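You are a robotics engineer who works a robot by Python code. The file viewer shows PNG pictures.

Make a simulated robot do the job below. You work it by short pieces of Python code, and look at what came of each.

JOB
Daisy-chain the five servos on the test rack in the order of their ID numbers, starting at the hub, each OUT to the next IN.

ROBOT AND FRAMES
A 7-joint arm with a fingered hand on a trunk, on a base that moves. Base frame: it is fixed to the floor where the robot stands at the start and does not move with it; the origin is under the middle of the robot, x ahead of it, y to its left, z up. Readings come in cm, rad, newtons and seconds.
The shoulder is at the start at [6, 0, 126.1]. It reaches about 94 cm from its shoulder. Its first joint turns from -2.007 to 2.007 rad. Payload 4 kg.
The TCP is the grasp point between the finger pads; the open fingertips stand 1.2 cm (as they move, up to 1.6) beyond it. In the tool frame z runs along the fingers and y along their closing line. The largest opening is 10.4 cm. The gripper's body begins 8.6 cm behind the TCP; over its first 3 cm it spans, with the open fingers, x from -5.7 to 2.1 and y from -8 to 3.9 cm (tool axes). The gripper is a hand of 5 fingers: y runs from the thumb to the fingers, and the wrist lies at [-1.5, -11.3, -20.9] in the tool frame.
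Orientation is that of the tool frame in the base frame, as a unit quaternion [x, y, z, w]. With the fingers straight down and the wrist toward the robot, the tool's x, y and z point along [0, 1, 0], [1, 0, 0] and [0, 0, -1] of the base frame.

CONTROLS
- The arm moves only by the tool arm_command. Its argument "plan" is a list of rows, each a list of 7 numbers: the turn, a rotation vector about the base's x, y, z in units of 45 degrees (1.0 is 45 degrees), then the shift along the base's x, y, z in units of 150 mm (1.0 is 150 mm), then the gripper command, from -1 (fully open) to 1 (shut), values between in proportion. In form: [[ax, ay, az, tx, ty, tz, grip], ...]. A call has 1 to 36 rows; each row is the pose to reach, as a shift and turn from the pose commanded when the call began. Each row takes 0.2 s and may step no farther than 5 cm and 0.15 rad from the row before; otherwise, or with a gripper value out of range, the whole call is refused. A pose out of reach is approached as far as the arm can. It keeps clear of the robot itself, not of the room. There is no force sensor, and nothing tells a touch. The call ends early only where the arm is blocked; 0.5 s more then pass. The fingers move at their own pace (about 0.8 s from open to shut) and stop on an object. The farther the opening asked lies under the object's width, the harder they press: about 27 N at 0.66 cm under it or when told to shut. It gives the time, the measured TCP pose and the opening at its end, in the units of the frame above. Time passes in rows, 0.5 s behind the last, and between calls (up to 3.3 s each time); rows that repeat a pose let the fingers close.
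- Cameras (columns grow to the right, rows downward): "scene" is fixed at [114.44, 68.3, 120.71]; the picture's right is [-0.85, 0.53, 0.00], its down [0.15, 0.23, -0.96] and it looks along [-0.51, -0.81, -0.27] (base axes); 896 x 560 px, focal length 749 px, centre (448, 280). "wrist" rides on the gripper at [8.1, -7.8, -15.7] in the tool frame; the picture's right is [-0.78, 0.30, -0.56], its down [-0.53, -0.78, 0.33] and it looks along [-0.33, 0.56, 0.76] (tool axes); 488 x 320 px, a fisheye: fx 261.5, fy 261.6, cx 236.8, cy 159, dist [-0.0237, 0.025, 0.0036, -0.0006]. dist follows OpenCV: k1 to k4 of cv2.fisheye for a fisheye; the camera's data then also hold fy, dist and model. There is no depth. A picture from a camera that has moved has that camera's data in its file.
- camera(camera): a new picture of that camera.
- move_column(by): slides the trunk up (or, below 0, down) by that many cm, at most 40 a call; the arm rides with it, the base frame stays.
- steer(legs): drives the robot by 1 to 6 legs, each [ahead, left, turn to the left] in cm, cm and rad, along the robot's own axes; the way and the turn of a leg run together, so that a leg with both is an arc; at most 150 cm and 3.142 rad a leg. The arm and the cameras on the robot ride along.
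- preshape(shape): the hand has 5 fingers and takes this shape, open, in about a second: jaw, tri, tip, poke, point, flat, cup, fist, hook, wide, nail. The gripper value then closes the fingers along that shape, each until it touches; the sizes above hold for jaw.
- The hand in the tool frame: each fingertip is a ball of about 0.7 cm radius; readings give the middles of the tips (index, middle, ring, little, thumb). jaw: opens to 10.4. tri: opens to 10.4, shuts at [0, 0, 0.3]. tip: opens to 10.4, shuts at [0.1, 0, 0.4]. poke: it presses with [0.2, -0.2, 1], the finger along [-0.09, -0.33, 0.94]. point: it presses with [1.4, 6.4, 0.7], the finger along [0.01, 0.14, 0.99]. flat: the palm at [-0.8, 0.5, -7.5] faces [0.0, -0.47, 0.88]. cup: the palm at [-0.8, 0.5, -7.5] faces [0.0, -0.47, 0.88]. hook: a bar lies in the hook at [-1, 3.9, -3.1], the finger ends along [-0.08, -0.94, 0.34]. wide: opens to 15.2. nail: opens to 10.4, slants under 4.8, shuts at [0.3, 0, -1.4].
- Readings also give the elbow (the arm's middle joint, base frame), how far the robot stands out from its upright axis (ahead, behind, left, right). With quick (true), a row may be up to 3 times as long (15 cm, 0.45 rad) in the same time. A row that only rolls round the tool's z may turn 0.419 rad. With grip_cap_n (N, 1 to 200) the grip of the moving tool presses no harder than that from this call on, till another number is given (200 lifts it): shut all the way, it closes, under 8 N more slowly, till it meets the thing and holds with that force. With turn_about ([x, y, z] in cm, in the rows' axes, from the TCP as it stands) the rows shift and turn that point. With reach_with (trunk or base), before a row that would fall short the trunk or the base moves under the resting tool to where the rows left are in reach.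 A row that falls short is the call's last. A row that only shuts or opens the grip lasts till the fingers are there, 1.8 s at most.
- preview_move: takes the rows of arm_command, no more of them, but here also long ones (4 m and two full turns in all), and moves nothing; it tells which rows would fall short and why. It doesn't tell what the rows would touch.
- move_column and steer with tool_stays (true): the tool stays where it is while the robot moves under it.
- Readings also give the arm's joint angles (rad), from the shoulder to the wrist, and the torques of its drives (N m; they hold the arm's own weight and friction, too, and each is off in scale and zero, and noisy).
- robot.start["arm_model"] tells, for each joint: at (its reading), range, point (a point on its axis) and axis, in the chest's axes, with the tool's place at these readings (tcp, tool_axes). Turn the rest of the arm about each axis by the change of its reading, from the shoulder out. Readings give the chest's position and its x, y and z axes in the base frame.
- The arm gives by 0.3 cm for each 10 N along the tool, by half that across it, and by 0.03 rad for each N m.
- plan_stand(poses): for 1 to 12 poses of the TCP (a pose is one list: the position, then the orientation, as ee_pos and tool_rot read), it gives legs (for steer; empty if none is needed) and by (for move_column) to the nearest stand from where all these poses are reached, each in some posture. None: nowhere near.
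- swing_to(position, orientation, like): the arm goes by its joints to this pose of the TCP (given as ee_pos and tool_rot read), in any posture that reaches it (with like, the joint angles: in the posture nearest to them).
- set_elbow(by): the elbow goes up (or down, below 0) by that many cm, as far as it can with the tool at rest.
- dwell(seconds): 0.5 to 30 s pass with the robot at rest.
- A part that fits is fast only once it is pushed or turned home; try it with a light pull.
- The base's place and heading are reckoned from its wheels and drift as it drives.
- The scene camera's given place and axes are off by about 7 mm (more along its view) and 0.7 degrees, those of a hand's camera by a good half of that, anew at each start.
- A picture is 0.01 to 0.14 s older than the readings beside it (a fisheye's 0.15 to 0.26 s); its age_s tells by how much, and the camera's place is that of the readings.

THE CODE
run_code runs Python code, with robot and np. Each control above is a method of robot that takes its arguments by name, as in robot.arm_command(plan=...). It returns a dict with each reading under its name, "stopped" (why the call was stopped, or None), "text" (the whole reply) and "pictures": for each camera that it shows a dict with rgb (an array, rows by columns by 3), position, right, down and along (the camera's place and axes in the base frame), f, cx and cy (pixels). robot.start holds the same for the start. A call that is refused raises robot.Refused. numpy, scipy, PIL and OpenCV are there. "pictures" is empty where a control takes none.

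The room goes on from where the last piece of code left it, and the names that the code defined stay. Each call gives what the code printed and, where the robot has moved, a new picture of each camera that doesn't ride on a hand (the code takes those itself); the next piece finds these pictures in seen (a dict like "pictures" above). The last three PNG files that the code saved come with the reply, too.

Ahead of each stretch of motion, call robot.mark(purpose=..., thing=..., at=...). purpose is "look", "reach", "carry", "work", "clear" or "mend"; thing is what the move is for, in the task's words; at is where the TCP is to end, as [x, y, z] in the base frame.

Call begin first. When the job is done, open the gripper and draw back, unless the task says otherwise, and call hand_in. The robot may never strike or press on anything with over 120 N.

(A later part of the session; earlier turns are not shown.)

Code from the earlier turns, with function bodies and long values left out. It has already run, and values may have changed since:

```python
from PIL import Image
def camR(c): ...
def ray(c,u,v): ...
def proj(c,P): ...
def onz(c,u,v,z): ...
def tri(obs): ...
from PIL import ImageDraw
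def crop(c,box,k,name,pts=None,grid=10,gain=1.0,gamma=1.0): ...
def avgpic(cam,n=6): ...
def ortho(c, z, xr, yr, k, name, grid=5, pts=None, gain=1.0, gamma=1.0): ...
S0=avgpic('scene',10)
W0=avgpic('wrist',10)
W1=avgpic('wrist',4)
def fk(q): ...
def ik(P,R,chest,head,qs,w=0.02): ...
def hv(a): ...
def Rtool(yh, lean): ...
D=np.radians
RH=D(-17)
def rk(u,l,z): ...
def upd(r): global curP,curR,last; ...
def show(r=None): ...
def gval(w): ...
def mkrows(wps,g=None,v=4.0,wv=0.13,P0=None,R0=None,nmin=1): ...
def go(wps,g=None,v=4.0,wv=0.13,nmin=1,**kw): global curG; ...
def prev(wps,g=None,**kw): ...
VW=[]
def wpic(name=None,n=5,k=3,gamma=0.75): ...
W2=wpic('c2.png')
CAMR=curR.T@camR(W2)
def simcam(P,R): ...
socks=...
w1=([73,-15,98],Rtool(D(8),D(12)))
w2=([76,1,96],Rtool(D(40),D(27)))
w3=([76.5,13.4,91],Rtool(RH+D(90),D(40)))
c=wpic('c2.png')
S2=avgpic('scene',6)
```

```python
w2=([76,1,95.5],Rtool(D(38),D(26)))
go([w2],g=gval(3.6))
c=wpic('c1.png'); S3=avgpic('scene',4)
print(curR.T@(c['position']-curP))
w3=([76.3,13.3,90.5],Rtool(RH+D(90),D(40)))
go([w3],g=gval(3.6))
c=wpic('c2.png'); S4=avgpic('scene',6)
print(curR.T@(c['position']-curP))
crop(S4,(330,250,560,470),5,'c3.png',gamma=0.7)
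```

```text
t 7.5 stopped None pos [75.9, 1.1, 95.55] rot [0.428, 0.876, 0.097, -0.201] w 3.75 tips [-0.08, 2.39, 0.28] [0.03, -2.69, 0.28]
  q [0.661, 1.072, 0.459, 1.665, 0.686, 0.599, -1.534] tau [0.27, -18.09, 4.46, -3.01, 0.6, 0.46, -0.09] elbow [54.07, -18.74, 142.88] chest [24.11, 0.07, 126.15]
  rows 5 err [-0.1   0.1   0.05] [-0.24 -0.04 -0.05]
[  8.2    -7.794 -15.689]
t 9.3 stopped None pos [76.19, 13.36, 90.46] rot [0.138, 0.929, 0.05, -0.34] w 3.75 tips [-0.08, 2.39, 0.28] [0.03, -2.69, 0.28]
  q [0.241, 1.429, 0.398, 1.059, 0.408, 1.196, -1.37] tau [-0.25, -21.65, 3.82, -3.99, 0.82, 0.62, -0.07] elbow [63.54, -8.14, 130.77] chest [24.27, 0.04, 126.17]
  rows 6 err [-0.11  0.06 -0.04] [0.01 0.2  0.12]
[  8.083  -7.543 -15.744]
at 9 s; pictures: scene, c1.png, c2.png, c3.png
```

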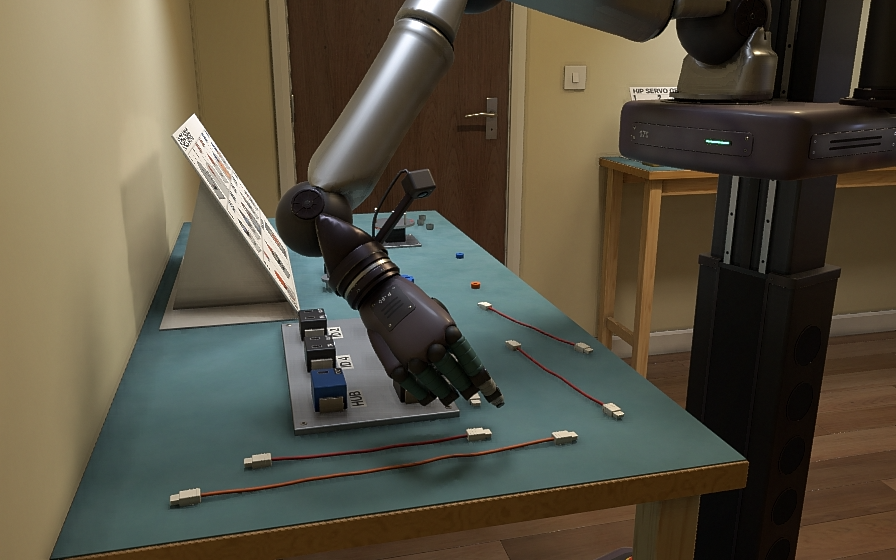

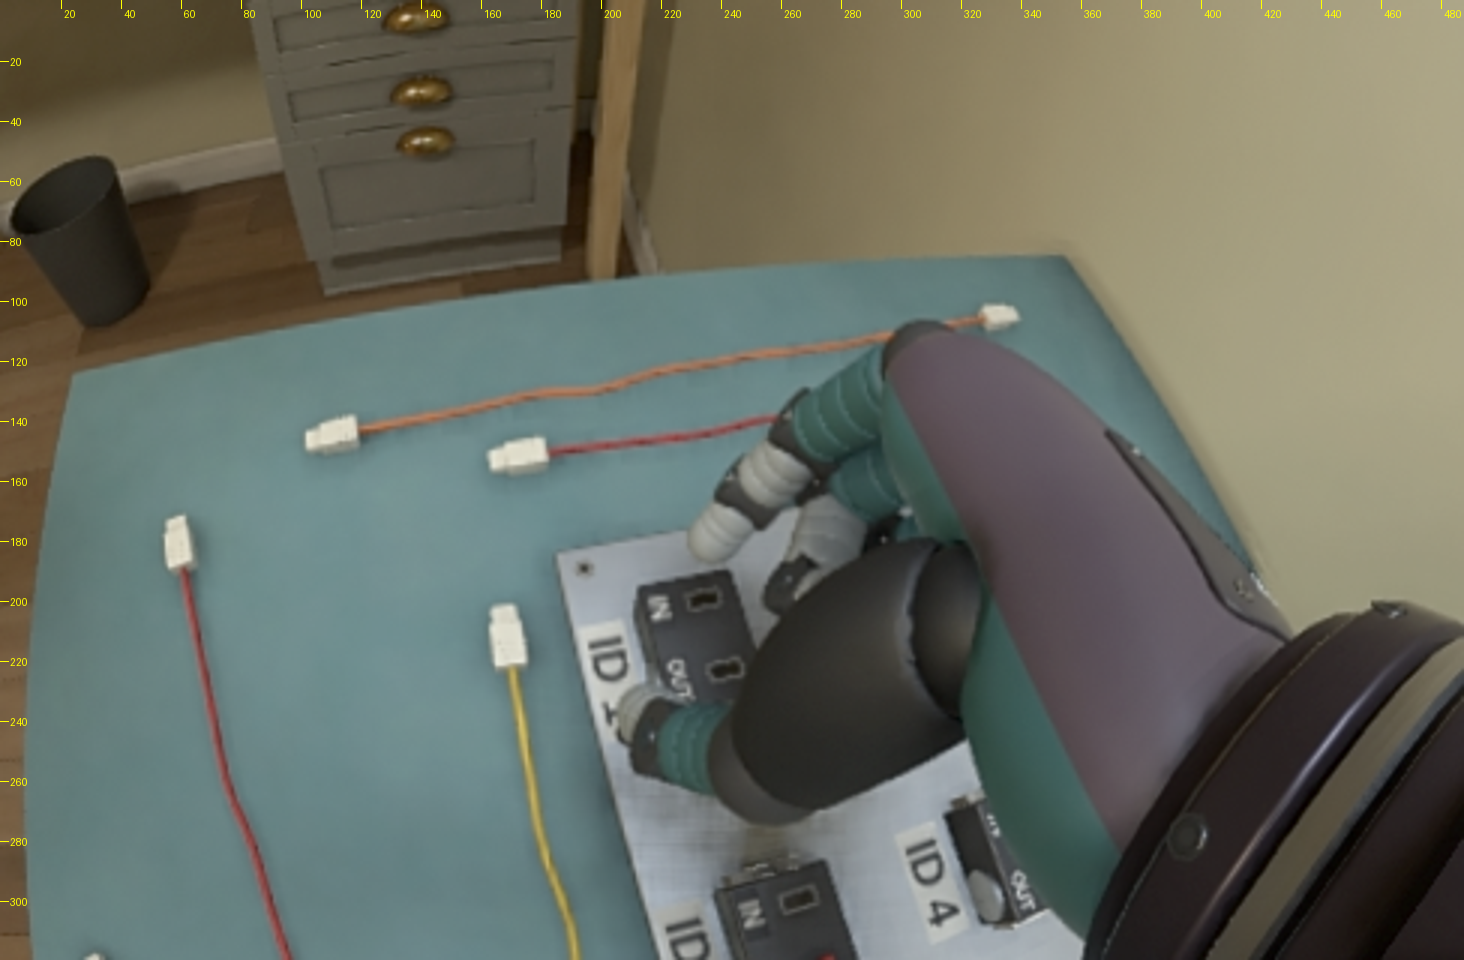

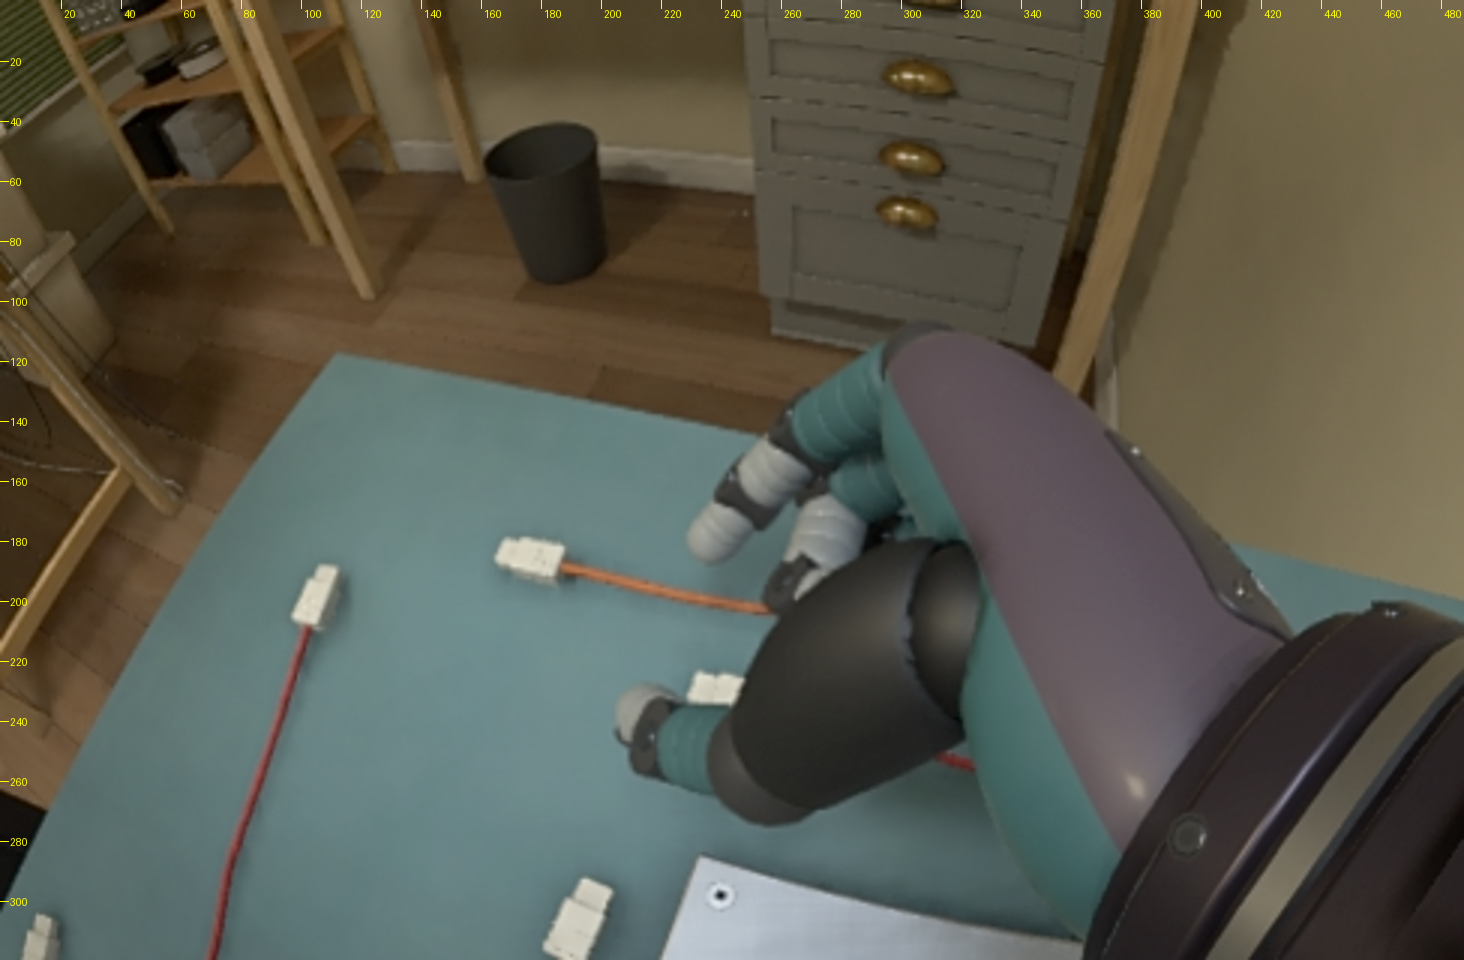

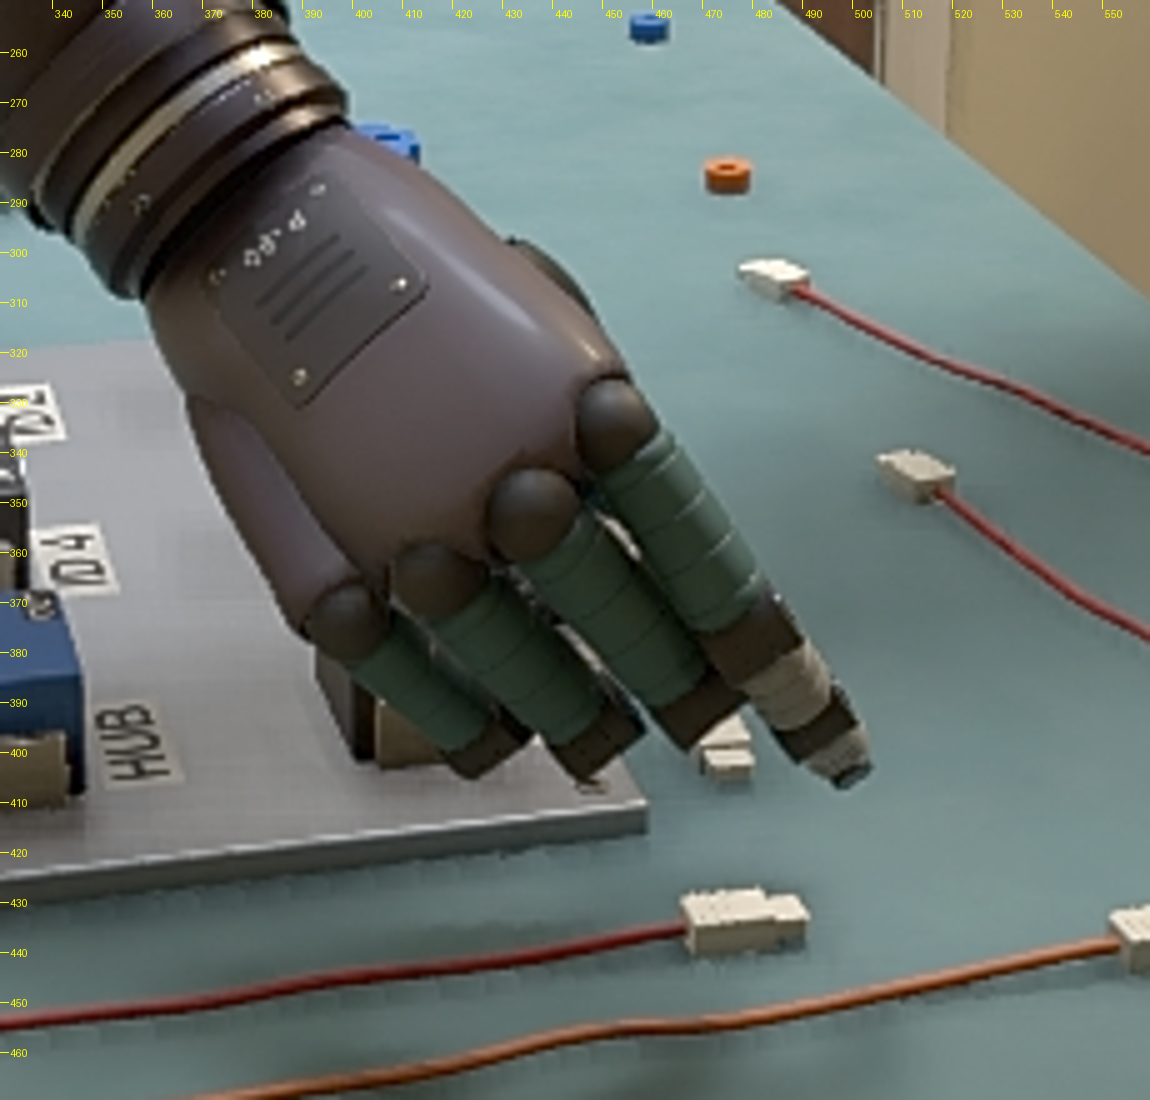

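```python
lib=r'''
import numpy as np, cv2
from scipy.spatial.transform import Rotation as Rot
from scipy.optimize import least_squares
from scipy.ndimage import map_coordinates, gaussian_filter1d
def adj(c,d):
    # d: 3 shift (cm) + 3 turn (rad), in the camera's own axes
    M=camR(c); o=dict(c); o['position']=c['position']+M@d[:3]; M2=M@Rot.from_rotvec(d[3:6]).as_matrix()
    o['right'],o['down'],o['along']=M2.T; return o
def Rz(a): return np.array([[np.cos(a),-np.sin(a),0],[np.sin(a),np.cos(a),0],[0,0,1.]])
SERV={'hub':(1,1),'4':(1,0),'2':(1,-1),'1':(-1,1),'5':(-1,0),'3':(-1,-1)}
def rackpt(M,u,l,h):
    return np.array([M['rack'][0],M['rack'][1],M['z0'][0]])+Rz(M['rack'][2])@np.array([u,l,h])
def servc(M,n):
    a,b=SERV[n]; return M['lay'][0]+a*M['lay'][1], M['lay'][2]+b*M['lay'][3]
def sockpt(M,n):
    if n=='hub': s,sg='hub',-1
    else: s,sg=n[0],(1 if n[1:]=='in' else -1)
    u,l=servc(M,s); return rackpt(M,u+M['sock'][0],l+sg*M['sock'][1],M['plate'][2]+M['serv'][2])
def screwpt(M,n):
    return rackpt(M,(1 if n[0]=='b' else -1)*M['screw'][0],(1 if n[1]=='l' else -1)*M['screw'][1],M['plate'][2]+M['screw'][2])
def landmark(M,n):
    if n in('fl','fr','bl','br'): return screwpt(M,n)
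    if n in M: return M[n][:3]
    return sockpt(M,n)
def plugboxes(M,P,R):
    bl,bw,bh,nl,nw,nh=M['plug']
    return [(P,R,np.array([bl,bw,bh])/2),(P+R[:,0]*(bl+nl)/2,R,np.array([nl,nw,nh])/2)]
def flatpose(M,p):
    return np.array([p[0],p[1],M['z0'][0]+M['plug'][2]/2]),Rz(p[2])
def rackboxes(M):
    R=Rz(M['rack'][2]); B={}
    B['plate']=(rackpt(M,0,0,M['plate'][2]/2),R,M['plate']/2)
    for n in SERV:
        u,l=servc(M,n); B['s'+n]=(rackpt(M,u,l,M['plate'][2]+M['serv'][2]/2),R,M['serv']/2)
        for sg in(1,-1):
            B['k%s%d'%(n,sg)]=(rackpt(M,u,l+sg*(M['serv'][1]+M['brk'][1])/2,M['plate'][2]+M['brk'][2]/2),R,M['brk']/2)
    return B
def hitbox(o,X,b,eps=0.02):
    c,R,h=b; h=h-eps; O=(o-c)@R; Dv=(X-o)@R
    with np.errstate(divide='ignore',invalid='ignore'):
        t1=(-h-O)/Dv; t2=(h-O)/Dv
    tn=np.minimum(t1,t2).max(1); tf=np.maximum(t1,t2).min(1)
    return (tn<tf)&(tn<1)&(tf>0)
def boxedges(b,c,step=2.0,margin=1.5,skipbottom=False):
    cen,R,h=b; out=[]; o=(c['position']-cen)@R
    for ax in range(3):
        i,j=[k for k in range(3) if k!=ax]
        for si in(1,-1):
            for sj in(1,-1):
                vi=si*o[i]>h[i]; vj=sj*o[j]>h[j]
                if not(vi or vj): continue
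                if skipbottom and j==2 and sj==-1: continue
                a=np.zeros(3); a[i]=si; a[j]=sj; e=np.zeros(3); e[ax]=1
                uv=proj(c,[cen+R@((a-e)*h),cen+R@((a+e)*h)]); L=np.linalg.norm(uv[1]-uv[0])
                if L<2*margin+0.5: continue
                n=int(min(max(1,round((L-2*margin)/step)),25)); m=1-2*margin/L
                for t in (np.linspace(-m,m,n) if n>1 else [0]): out.append(np.r_[a+e*t,ax,vi and vj])
    return np.array(out).reshape(-1,5)
def findedges(c,uv,nr,rad):
    img=c['rgb'].astype(np.float32); s=np.arange(-rad-1.5,rad+1.51,0.25); tg=np.stack([-nr[:,1],nr[:,0]],1)
    prof=0
    for t in(-0.8,0,0.8):
        Q=uv[:,None,:]+nr[:,None,:]*s[None,:,None]+tg[:,None,:]*t
        prof=prof+cv2.remap(img,Q[...,0].astype(np.float32),Q[...,1].astype(np.float32),cv2.INTER_CUBIC,borderMode=cv2.BORDER_REPLICATE)/3
    g=np.linalg.norm(gaussian_filter1d(prof,1.6,axis=1,order=1),axis=2)*4
    pk=(g[:,1:-1]>=g[:,:-2])&(g[:,1:-1]>g[:,2:])&(np.abs(s[1:-1])<=rad)[None]
    sc=g[:,1:-1]*pk*np.exp(-0.5*(s[1:-1]/(rad*0.75))**2)[None]
    k=sc.argmax(1)+1; ii=np.arange(len(uv)); a,b,cc=g[ii,k-1],g[ii,k],g[ii,k+1]
    off=s[k]+0.25*np.clip(0.5*(a-cc)/np.minimum(a-2*b+cc,-1e-6),-1,1)
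    return off,np.where(sc.max(1)>0,b,0)
def collect(c,B,use,mask=None,rad=2.0,gmin=8,step=2.0,spheres=()):
    H,W=c['rgb'].shape[:2]; obs=[]
    for n in use:
        b=B[n]
        if (b[0]-c['position'])@c['along']<2: continue
        E=boxedges(b,c,step=step,skipbottom=(n[0] in 'sk' or n=='plate'))
        if not len(E): continue
        X=b[0]+(E[:,:3]*b[2])@b[1].T; T=b[1].T[E[:,3].astype(int)]
        ok=np.ones(len(E),bool)
        for m,bb in B.items():
            if m!=n and np.linalg.norm(bb[0]-b[0])<30: ok&=~hitbox(c['position'],X,bb,eps=(-0.1 if m[0] in 'sk' and n[0] not in 'sk' else 0.02))
        uv=proj(c,X); t=proj(c,X+0.01*T)-uv; t/=np.linalg.norm(t,axis=1)[:,None]; nr=np.stack([-t[:,1],t[:,0]],1)
        ok&=(uv[:,0]>3)&(uv[:,0]<W-4)&(uv[:,1]>3)&(uv[:,1]<H-4)
        if mask is not None: ok&=~mask[np.clip(uv[:,1].round().astype(int),0,H-1),np.clip(uv[:,0].round().astype(int),0,W-1)]
        if not ok.any(): continue
        E,uv,nr=E[ok],uv[ok],nr[ok]
        # drop edges that have a near parallel neighbour
        dd=uv[:,None]-uv[None]; dn=np.abs((dd*nr[:,None]).sum(2)); dt=np.sqrt(np.maximum((dd**2).sum(2)-dn**2,0))
        same=(E[:,None,3]==E[None,:,3]); eid=np.array([hash(tuple(np.delete(e[:3],int(e[3])))) for e in E])
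        near=(same&(eid[:,None]!=eid[None])&(dn<2.2)&(dt<2.5)).any(1)
        off,g=findedges(c,uv,nr,rad); k=(g>gmin)&~(near&(E[:,4]>0))
        if k.any(): obs.append(dict(n=n,e=E[k,:3],uv=uv[k]+nr[k]*off[k,None],nr=nr[k],w=np.clip(g[k]/40,0.2,1)*np.where(near[k],0.5,1)))
    return obs
def edgeres(c,B,obs):
    if not obs: return np.zeros(0)
    X=np.vstack([B[o['n']][0]+(o['e']*B[o['n']][2])@B[o['n']][1].T for o in obs])
    return ((proj(c,X)-np.vstack([o['uv'] for o in obs]))*np.vstack([o['nr'] for o in obs])).sum(1)*np.concatenate([o['w'] for o in obs])
def solve(M,free,fun,loss='soft_l1',nfev=15):
    sz=[len(M[k]) for k in free]; x0=np.concatenate([M[k] for k in free])
    def un(x):
        N=dict(M); i=0
        for k,s in zip(free,sz): N[k]=x[i:i+s].copy(); i+=s
        return N
    s=least_squares(lambda x:fun(un(x)),x0,loss=loss,x_scale='jac',max_nfev=nfev)
    try: sd=un(np.sqrt(np.diag(np.linalg.inv(s.jac.T@s.jac))))
    except Exception: sd=None
    return un(s.x),s,sd
def overlay(c,B,use,box,k,name,obs=None,gamma=0.75,pts=None):
    box=tuple(int(x) for x in box); im=crop(c,box,k,None,gamma=gamma,pts=pts); d=ImageDraw.Draw(im)
    for n in use:
        b=B[n]
        if (b[0]-c['position'])@c['along']<2: continue
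        E=boxedges(b,c,step=0.5,margin=0.01)
        if not len(E): continue
        X=b[0]+(E[:,:3]*b[2])@b[1].T; ok=np.ones(len(E),bool)
        for m,bb in B.items():
            if m!=n: ok&=~hitbox(c['position'],X,bb)
        for u,v in proj(c,X[ok]):
            x=(u-box[0]+.5)*k; y=(v-box[1]+.5)*k; d.rectangle([x-.5,y-.5,x+.5,y+.5],fill=(255,0,0))
    for o in obs or []:
        for u,v in o['uv']:
            x=(u-box[0]+.5)*k; y=(v-box[1]+.5)*k; d.rectangle([x-1,y-1,x+1,y+1],fill=(0,255,0))
    if name: im.save(name)
    return im
'''
exec(lib)
def k3(x,y): return (x/3-.5,y/3-.5)
PT={'S':dict(fl=(447.9,406.5),bl=(303,422.75),br=(288.25,324.6),fr=(395.75,316.1),hub=(322.6,371.5),**{'4in':(316.25,345.75),'4out':(314.4,337.75),'2in':(309.5,316.9),'2out':(308,310.9),'1in':(409.9,372.9),'1out':(404.9,363.75),'5in':(392,338.9),'3in':(377.4,311.6),'3out':(374.5,305.75)},
   pCn=(476,432),pCf=(260,458.5),pOn=(562,435),pOf=(188,495),pYl=(473,396),pBl=(611,408),pBr=(513,343.5),pYr=(427,315),pAr=(485,304.5)),
0:dict(fl=k3(118,178),bl=k3(283,102),fr=k3(353,500),br=k3(511,377),hub=k3(297,136),**{'1in':k3(177,162),'1out':k3(195,186),'5in':k3(254,265),'4in':k3(357,210),'4out':k3(378,232),'2in':k3(445,312),'2out':k3(468,339),'3in':k3(345,382),'3out':k3(370,414)},
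   pCn=k3(71,138),pCf=k3(290,47),pYl=k3(90,222),pBr=k3(67,452),pYr=k3(299,542),pAr=k3(213,681)),
1:dict(fl=(68.5,109.9),bl=(156.7,67.9),fr=(216.8,302.8),hub=(168.6,86.8),**{'1in':(99.9,101.5),'1out':(109.8,116.5),'5in':(147.4,167.1),'4in':(206.2,129.8),'4out':(219.5,144.8)},
   pCn=k3(140,264),pCf=k3(479,124),pOf=k3(515,62),pYl=k3(163,409),pBr=k3(138,830)),
2:dict(fl=k3(584,568),**{'1in':k3(703,599),'1out':k3(725,669),'5in':k3(798,899)},pCn=k3(526,452),pOn=k3(339,431),pOf=k3(994,314),pYl=k3(509,644),pBl=k3(179,548)),
3:dict(fl=k3(720,895),pOn=k3(540,558),pBl=k3(314,603),pYl=k3(574,933))}
M=dict(z0=np.array([85.8]),rack=np.array([78.7,-8.8,RH]),plate=np.array([17.,32,0.6]),serv=np.array([3.2,4.6,3.0]),brk=np.array([2.4,0.3,1.7]),lay=np.array([0,4.2,0,10.5]),sock=np.array([0.4,1.2]),screw=np.array([7.3,15,0.05]),
  plug=np.array([1.8,1.3,0.9,0.8,1.0,0.5]),dS=np.zeros(6),dW=np.zeros(6))
PL0=dict(Cn=(76.5,13.4,RH+np.pi),Cf=(96.5,7,RH),On=(69.5,18.3,RH+np.pi+.1),Of=(103.5,9.8,RH),Yl=(72.4,6.5,D(70)),Yr=(62.8,-19.4,D(-110)),Bl=(61.8,16.7,D(85)),Br=(59.2,-4,D(-95)),Al=(52.3,1.6,D(92)),Ar=(52.9,-19.2,D(-90)))
for k,v in PL0.items(): M['p'+k]=np.array(v)
for i in range(4): M['v%d'%i]=np.zeros(6)
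NOM=np.array([8.1,-7.8,-15.7])
def basecam(c):
    o=dict(c); Rt=camR(c)@CAMR.T; o['position']=0.5*(c['position']+c['P']+Rt@NOM); return o
CAMR=Rot.from_matrix([c['R'].T@camR(c) for c in VW]).mean().as_matrix()
def cam(M,i):
    if i=='S': return adj(S0,M['dS'])
    return adj(basecam(VW[i]),M['dW']+M.get('v%d'%i,0))
def lm(M,n):
    if n[0]=='p': return np.array([M[n][0],M[n][1],M['z0'][0]+M['plug'][2]*0.9])
    return landmark(M,n)
SV=np.array([.06]*3+[.0012]*3)
def f1(M):
    r=[]
    for i,d in PT.items():
        c=cam(M,i); r.append(((proj(c,[lm(M,n) for n in d])-np.array(list(d.values())))/np.array([(1. if n[0]=='p' else .35) for n in d])[:,None]).ravel())
        if i!='S': r.append(M['v%d'%i]/SV)
    r+= [M['dS']/([.7]*3+[.012]*3),M['dW']/([.3]*3+[.006]*3),(M['plate']-[17,32,.6])/.05,(M['serv']-[3.2,4.6,3])/[.1,.1,1],[(M['screw'][2]-.05)/.03],[(M['lay'][0])/2]]
    for k,v in PL0.items(): r.append((M['p'+k]-v)/[3,3,.01])
    return np.concatenate(r)
M,s,sd=solve(M,['z0','rack','plate','serv','lay','sock','screw','dS','dW']+['v%d'%i for i in range(4)]+['p'+k for k in PL0],f1,nfev=40)
print(s.cost,len(s.fun))
for k in M: print(k,M[k],sd[k] if sd[k] is not M[k] else '')
```

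```text
29.071566305513645 214
z0 [85.498] [0.383]
rack [78.972 -8.914 -0.308] [0.201 0.205 0.004]
plate [17.    32.     0.902] [0.05  0.05  0.061]
serv [3.2   4.6   2.871] [0.1   0.1   0.052]
brk [2.4 0.3 1.7] 
lay [-0.     4.425 -0.015 10.341] [2.    0.031 0.031 0.065]
sock [0.41 1.27] [2.    0.016]
screw [ 7.383 14.811  0.072] [0.05  0.094 0.042]
plug [1.8 1.3 0.9 0.8 1.  0.5] 
dS [-0.22  -0.297  1.056 -0.006 -0.003 -0.004] [0.357 0.325 0.54  0.002 0.004 0.002]
dW [ 0.29  -0.106  0.218 -0.002 -0.01  -0.002] [0.194 0.264 0.207 0.003 0.003 0.003]
pCn [76.937 13.241  2.845] [0.204 0.192 0.01 ]
pCf [96.277  7.148 -0.297] [0.292 0.256 0.01 ]
pOn [70.266 18.117  2.945] [0.192 0.186 0.01 ]
pOf [103.253   9.812  -0.297] [0.327 0.268 0.01 ]
pYl [72.559  6.233  1.222] [0.181 0.165 0.01 ]
pYr [ 63.238 -19.223  -1.92 ] [0.214 0.273 0.01 ]
pBl [61.964 16.225  1.484] [0.188 0.166 0.01 ]
pBr [59.532 -3.851 -1.658] [0.171 0.183 0.01 ]
pAl [52.3    1.6    1.606] [3.   3.   0.01]
pAr [ 53.402 -18.928  -1.571] [0.214 0.268 0.01 ]
v0 [ 0.004  0.011 -0.018 -0.    -0.     0.   ] [0.058 0.057 0.061 0.001 0.001 0.001]
v1 [-0.041 -0.006  0.033 -0.    -0.    -0.   ] [0.069 0.05  0.063 0.001 0.001 0.001]
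v2 [ 0.125  0.035 -0.017 -0.     0.001 -0.   ] [0.076 0.056 0.056 0.001 0.001 0.001]
v3 [-0.016 -0.051  0.012  0.    -0.    -0.   ] [0.062 0.079 0.06  0.001 0.001 0.001]
at 9 s; pictures: none, as the robot has not moved
```

```python
def tile(ims,name,cols=None):
    cols=cols or len(ims); w=max(i.width for i in ims); h=max(i.height for i in ims); rows=-(-len(ims)//cols)
    T=Image.new('RGB',(w*cols,h*rows))
    for k,i in enumerate(ims): T.paste(i,((k%cols)*w,(k//cols)*h))
    T.save(name)
def toolpose(M,i):
    c=VW[i]; b=adj(basecam(c),M.get('v%d'%i,np.zeros(6))); Rt=camR(b)@CAMR.T; return b['position']-Rt@NOM,Rt
def tipsW(M,i):
    P,R=toolpose(M,i); return P+VW[i]['tips'][[0,4]]@R.T
tile([crop(VW[i],(180,130,270,300),5,None,gamma=0.6,pts=proj(cam(M,i),tipsW(M,i))) for i in (0,1,3)],'c1.png')
cs=cam(M,'S')
ims=[]
for i,S in ((1,S2),(2,S3),(3,S4)):
    uv=proj(cs,tipsW(M,i)); m=uv.mean(0).astype(int); ims.append(crop(S,(m[0]-38,m[1]-25,m[0]+38,m[1]+25),9,None,gamma=0.6,pts=uv))
for i,S in ((1,S2),(2,S3),(3,S4)):
    uv=proj(cs,cam(M,i)['position']); m=uv.mean(0).astype(int); ims.append(crop(S,(m[0]-38,m[1]-25,m[0]+38,m[1]+25),9,None,gamma=0.5,pts=uv))
tile([ims[k] for k in (0,3,1,4,2,5)],'c2.png',2)
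```

```text
at 9 s; pictures: c1.png, c2.png
```

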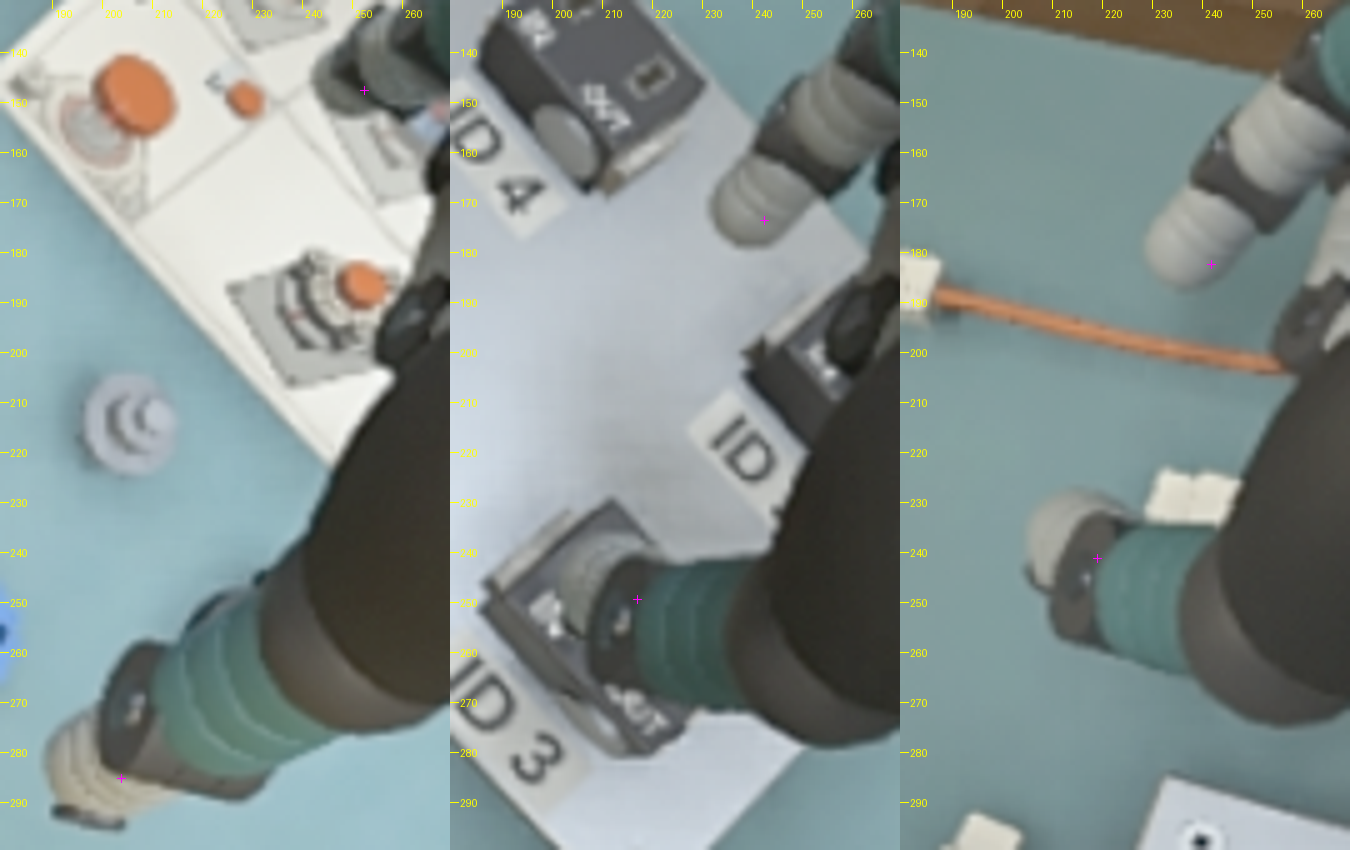

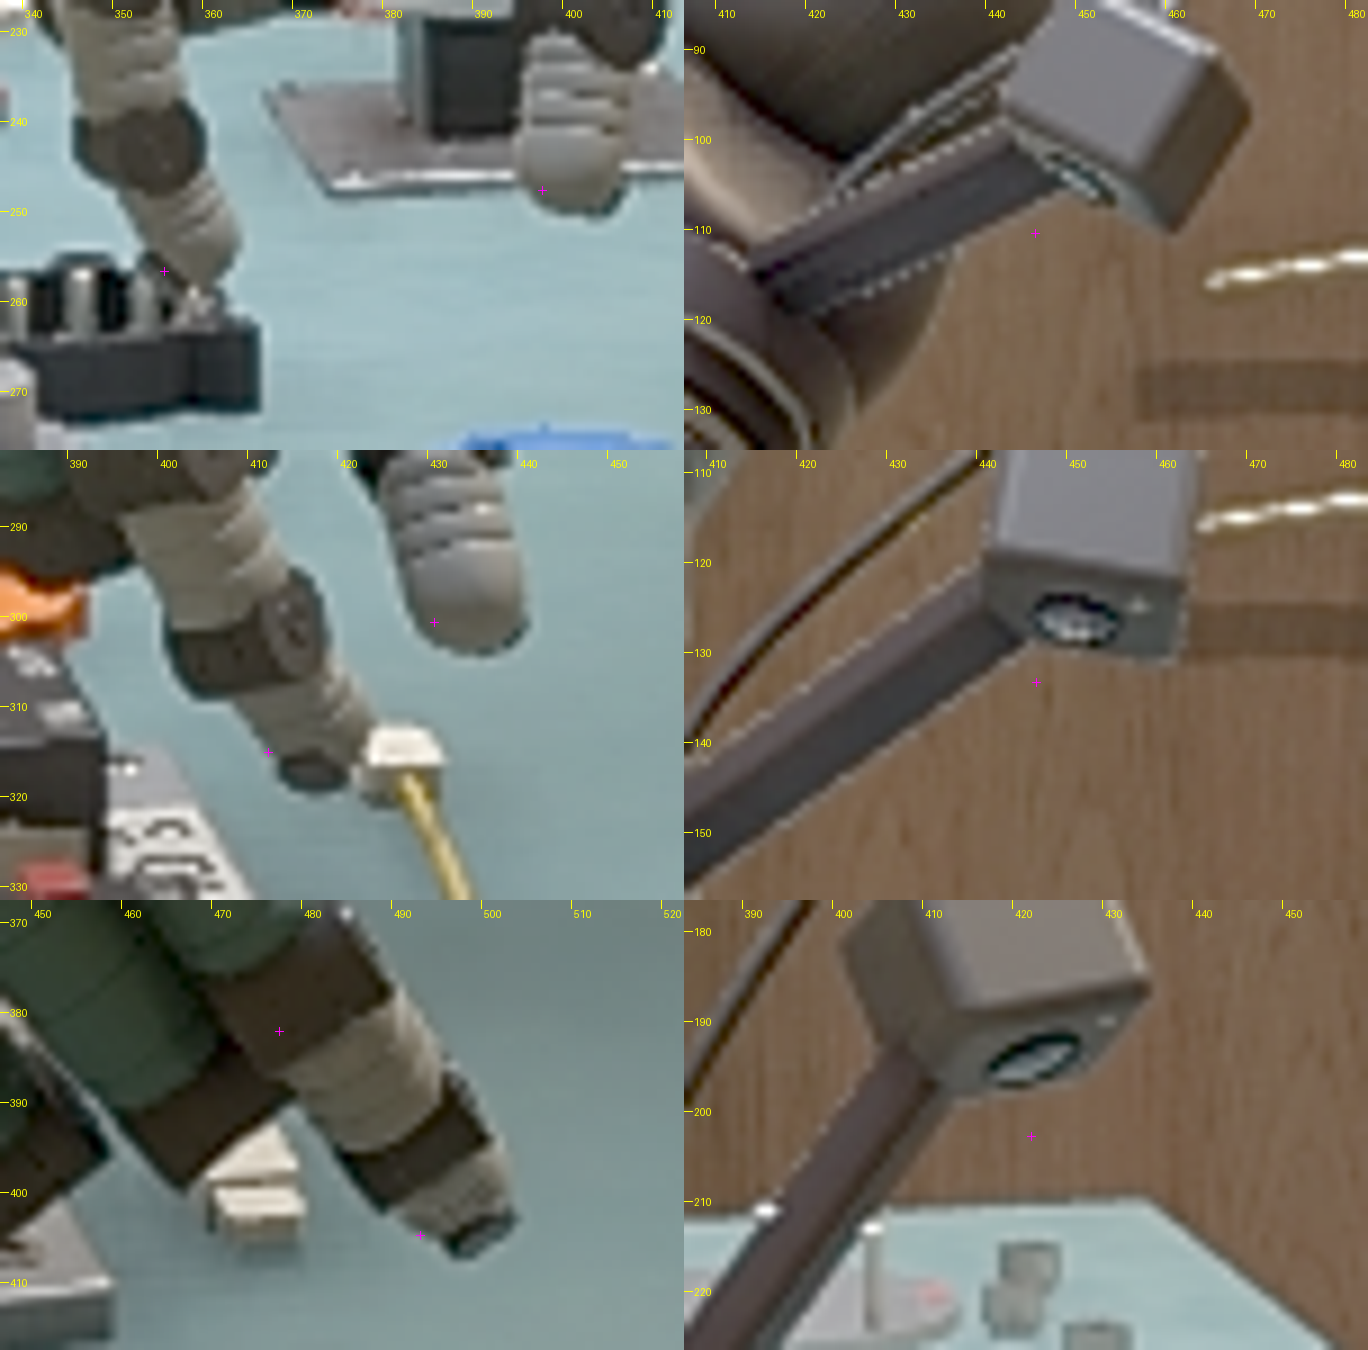

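```python
TW={0:[(249.5,145.3),(198.5,282.5)],1:[(240,170.3),(210.5,246)],2:[(236.5,179),(215,237.5)],3:[(236.5,179),(215,237.5)]}
TS={1:[(359.2,253.2),(401,243.8)],2:[(416.8,312.5),(434.2,297.5)],3:[(497,400.3)]}
def ftips(M):
    r=[]
    for i,d in TW.items():
        if i!=2: r.append(((proj(cam(M,i),tipsW(M,i))-d)/1.5).ravel())
    for i,d in TS.items(): r.append(((proj(cam(M,'S'),tipsW(M,i)[:len(d)])-d)/1.0).ravel())
    return np.concatenate(r)
M,s,sd=solve(M,['z0','rack','plate','serv','lay','sock','screw','dS','dW']+['v%d'%i for i in range(4)]+['p'+k for k in PL0],lambda M:np.r_[f1(M),ftips(M)],nfev=40)
print(s.cost,len(s.fun),ftips(M))
for k in ['z0','rack','plate','serv','lay','sock','screw','dS','dW']: print(k,M[k],sd[k])
def allboxes(M,plugs=PL0):
    B=rackboxes(M)
    for k in plugs:
        b=plugboxes(M,*flatpose(M,M['p'+k])); B['b'+k]=b[0]; B['n'+k]=b[1]
    return B
B=allboxes(M)
overlay(cam(M,1),B,list(B),(20,10,240,200),6,'c1.png')
overlay(cam(M,'S'),B,list(B),(230,290,640,480),3.6,'c2.png')
```

```text
36.10807756710107 236 [-0.592 -0.675  0.022  0.018 -1.066 -0.009  1.073  0.215  0.771  0.034 -0.554  0.434 -0.454  0.963 -0.599  1.498 -0.607 -0.773  0.074  0.098 -0.789
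 -0.373]
z0 [84.997] [0.091]
rack [79.244 -9.272 -0.309] [0.076 0.079 0.003]
plate [17.    32.     0.899] [0.05  0.05  0.062]
serv [3.2   4.6   2.898] [0.1  0.1  0.05]
lay [-0.     4.476 -0.01  10.454] [2.    0.018 0.032 0.032]
sock [0.418 1.284] [2.    0.015]
screw [ 7.467 14.984  0.072] [0.028 0.041 0.042]
dS [-0.607  0.049  0.408 -0.006 -0.002 -0.004] [0.256 0.15  0.3   0.002 0.003 0.002]
dW [ 0.589  0.163  0.378 -0.002 -0.009 -0.002] [0.075 0.079 0.085 0.003 0.003 0.002]
at 9 s; pictures: c1.png, c2.png
```

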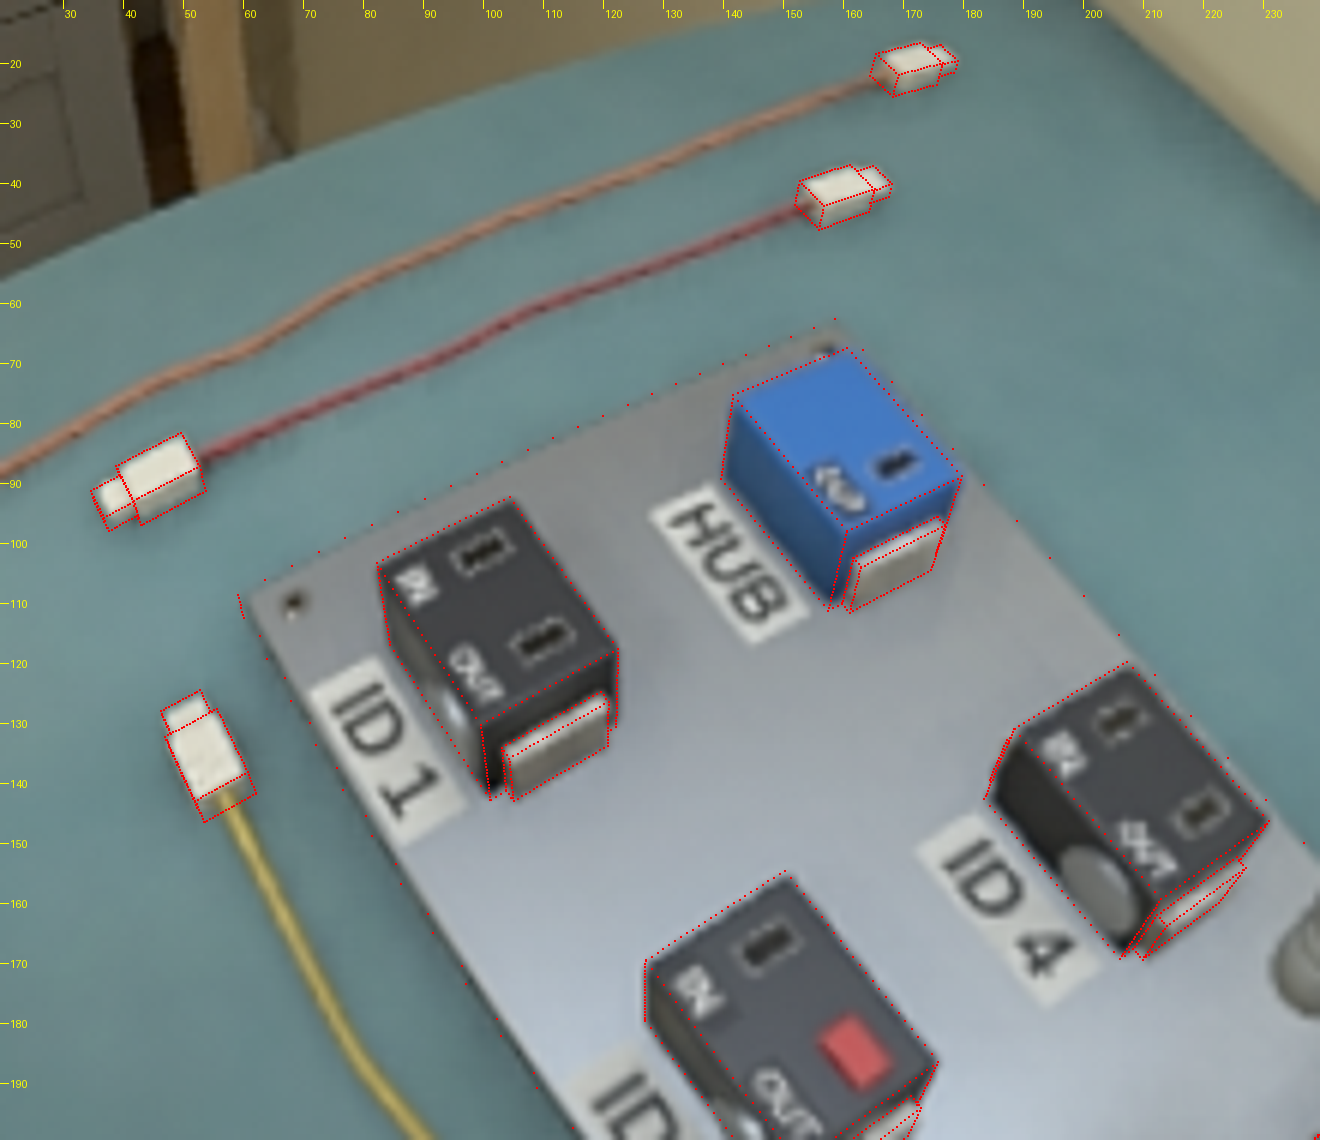

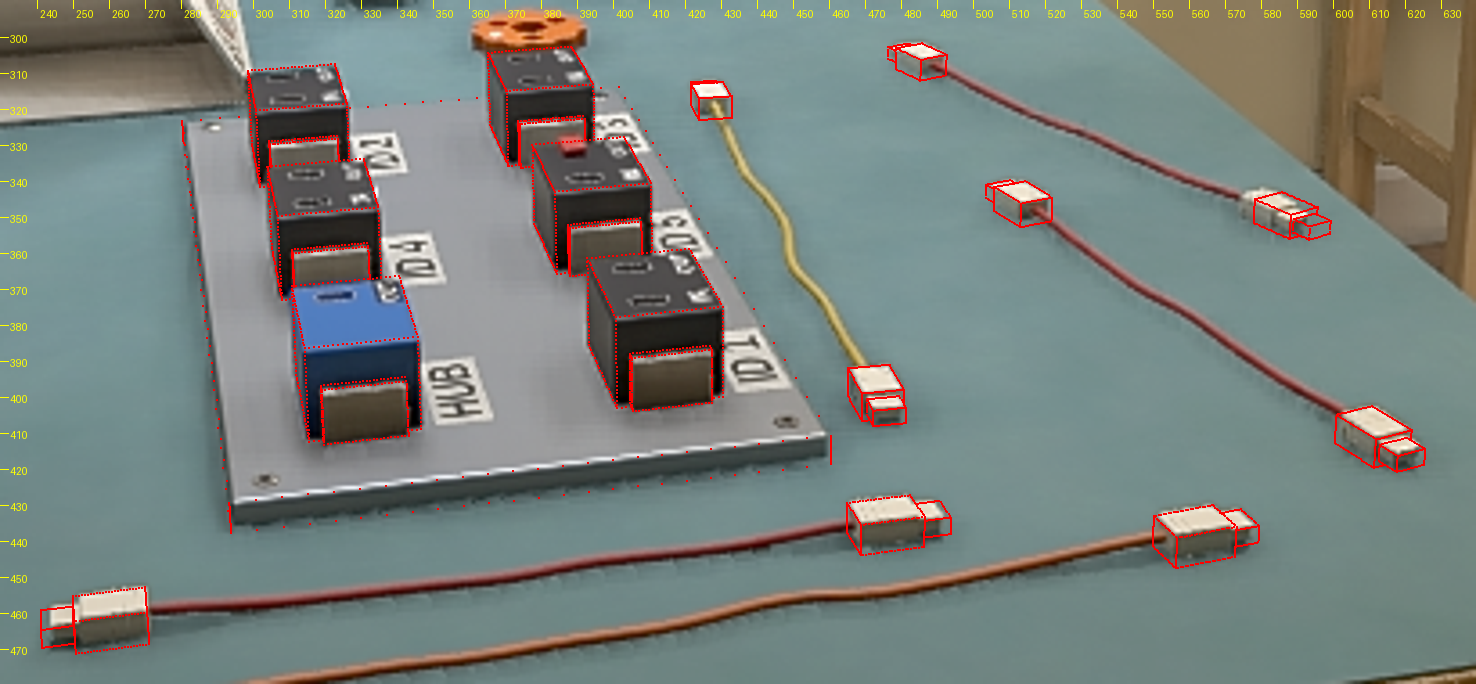

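```python
def handmask(M,i,grow=0):
    m=np.zeros((320,488),np.uint8)
    cv2.fillPoly(m,[np.array([(292,112),(305,104),(340,114),(380,148),(428,208),(465,198),(488,203),(488,320),(345,320),(318,252),(275,277),(250,281),(232,262),(234,242),(245,225),(252,203),(252,192),(264,165),(262,135)])],1)
    a,b=proj(cam(M,i),tipsW(M,i)); a=tuple(int(round(x)) for x in a); b=tuple(int(round(x)) for x in b)
    mid=(int(a[0]+12),int(a[1]-17))
    cv2.line(m,a,mid,1,22); cv2.line(m,mid,(283,135),1,30); cv2.circle(m,b,13,1,-1); cv2.line(m,(b[0]+5,b[1]+10),(248,255),1,32)
    if grow: m=cv2.dilate(m,np.ones((2*grow+1,2*grow+1),np.uint8))
    return m>0
M['z0']=np.array([85.3]); M['plate']=np.array([16.8,31.8,0.6]); M['plug']=np.array([1.65,1.15,0.72,0.7,0.9,0.42]); M['pAl']=np.array([52.75,1.2,D(92)])
def f2(M):
    r=[]
    for i,d in PT.items():
        d={k:v for k,v in d.items() if k[0]!='p'}
        c=cam(M,i); r.append(((proj(c,[lm(M,n) for n in d])-np.array(list(d.values())))/.35).ravel())
        if i!='S': r.append(M['v%d'%i]/SV)
    r+= [M['dS']/([.7]*3+[.012]*3),M['dW']/([.3]*3+[.006]*3),[(M['screw'][2]-.05)/.05]]
    for k,v in PL0.items(): r.append((M['p'+k]-v)/[3,3,.5])
    return np.concatenate(r+[ftips(M)])
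FREE=['z0','rack','plate','serv','brk','lay','sock','screw','plug','dS','dW']+['v%d'%i for i in range(4)]+['p'+k for k in PL0]
import time; t0=time.time()
for rad in (2.5,1.8,1.3,1.2):
    B=allboxes(M); OB={i:collect(cam(M,i),B,list(B),mask=None if i=='S' else handmask(M,i,1),rad=rad) for i in ['S',0,1,2,3]}
    def f(M):
        B=allboxes(M); return np.concatenate([f2(M)]+[edgeres(cam(M,i),B,o)/0.35 for i,o in OB.items()])
    M,s,sd=solve(M,FREE,f,loss='cauchy',nfev=8)
    print(rad,s.cost,len(s.fun),M['plug'],time.time()-t0)
for k in FREE: print(k,M[k],sd[k])
B=allboxes(M)
overlay(cam(M,1),B,list(B),(20,10,240,200),6,'c1.png')
overlay(cam(M,'S'),B,list(B),(400,370,640,460),6,'c2.png')
overlay(cam(M,3),B,list(B),(80,160,270,320),7,'c3.png')
```

```text
2.5 895.0392287593902 2429 [1.647 1.182 0.697 0.728 0.935 0.36 ] 6.93993353843689
1.8 571.283577225995 2429 [1.639 1.181 0.721 0.739 0.944 0.362] 12.521966457366943
1.3 477.04029546798205 2400 [1.649 1.191 0.728 0.746 0.957 0.367] 17.634959936141968
1.2 415.66653602976646 2357 [1.655 1.191 0.723 0.743 0.962 0.364] 23.430516242980957
z0 [85.163] [0.095]
rack [79.258 -9.374 -0.315] [0.082 0.069 0.003]
plate [16.784 31.799  0.646] [0.057 0.106 0.016]
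serv [3.329 4.597 2.866] [0.013 0.018 0.015]
brk [2.437 0.391 1.676] [0.022 0.01  0.016]
lay [ 0.015  4.486 -0.014 10.483] [0.007 0.015 0.013 0.035]
sock [0.418 1.287] [0.013 0.026]
screw [ 7.489 15.001  0.166] [0.031 0.054 0.025]
plug [1.655 1.191 0.723 0.743 0.962 0.364] [0.013 0.01  0.013 0.013 0.019 0.016]
dS [-1.114 -0.058  0.134 -0.006  0.004 -0.002] [0.235 0.089 0.292 0.    0.003 0.001]
dW [ 0.651  0.086  0.318 -0.006 -0.01   0.001] [0.062 0.059 0.077 0.002 0.002 0.003]
v0 [ 0.146  0.02  -0.109 -0.    -0.    -0.001] [0.16  0.062 0.125 0.001 0.001 0.001]
v1 [-0.029 -0.022  0.179  0.    -0.     0.001] [0.069 0.047 0.07  0.001 0.001 0.002]
v2 [ 0.023  0.012  0.013 -0.     0.005  0.001] [0.053 0.044 0.05  0.001 0.002 0.001]
v3 [ 0.01   0.002 -0.011 -0.    -0.    -0.001] [0.054 0.05  0.052 0.001 0.001 0.002]
pCn [77.341 13.013  2.83 ] [0.075 0.076 0.014]
pCf [96.793  6.71  -0.322] [0.114 0.099 0.021]
pOn [70.577 17.984  2.881] [0.079 0.083 0.013]
pOf [103.883   9.305  -0.257] [0.133 0.118 0.016]
pYl [72.85   5.991  1.211] [0.065 0.063 0.011]
pYr [ 63.329 -19.721  -1.959] [0.086 0.108 0.039]
pBl [62.119 16.163  1.438] [0.084 0.08  0.016]
pBr [59.559 -4.15  -1.691] [0.066 0.077 0.018]
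pAl [52.582  1.061  1.62 ] [0.085 0.086 0.033]
pAr [ 53.262 -19.391  -1.546] [0.09  0.122 0.032]
at 9 s; pictures: c1.png, c2.png, c3.png
```

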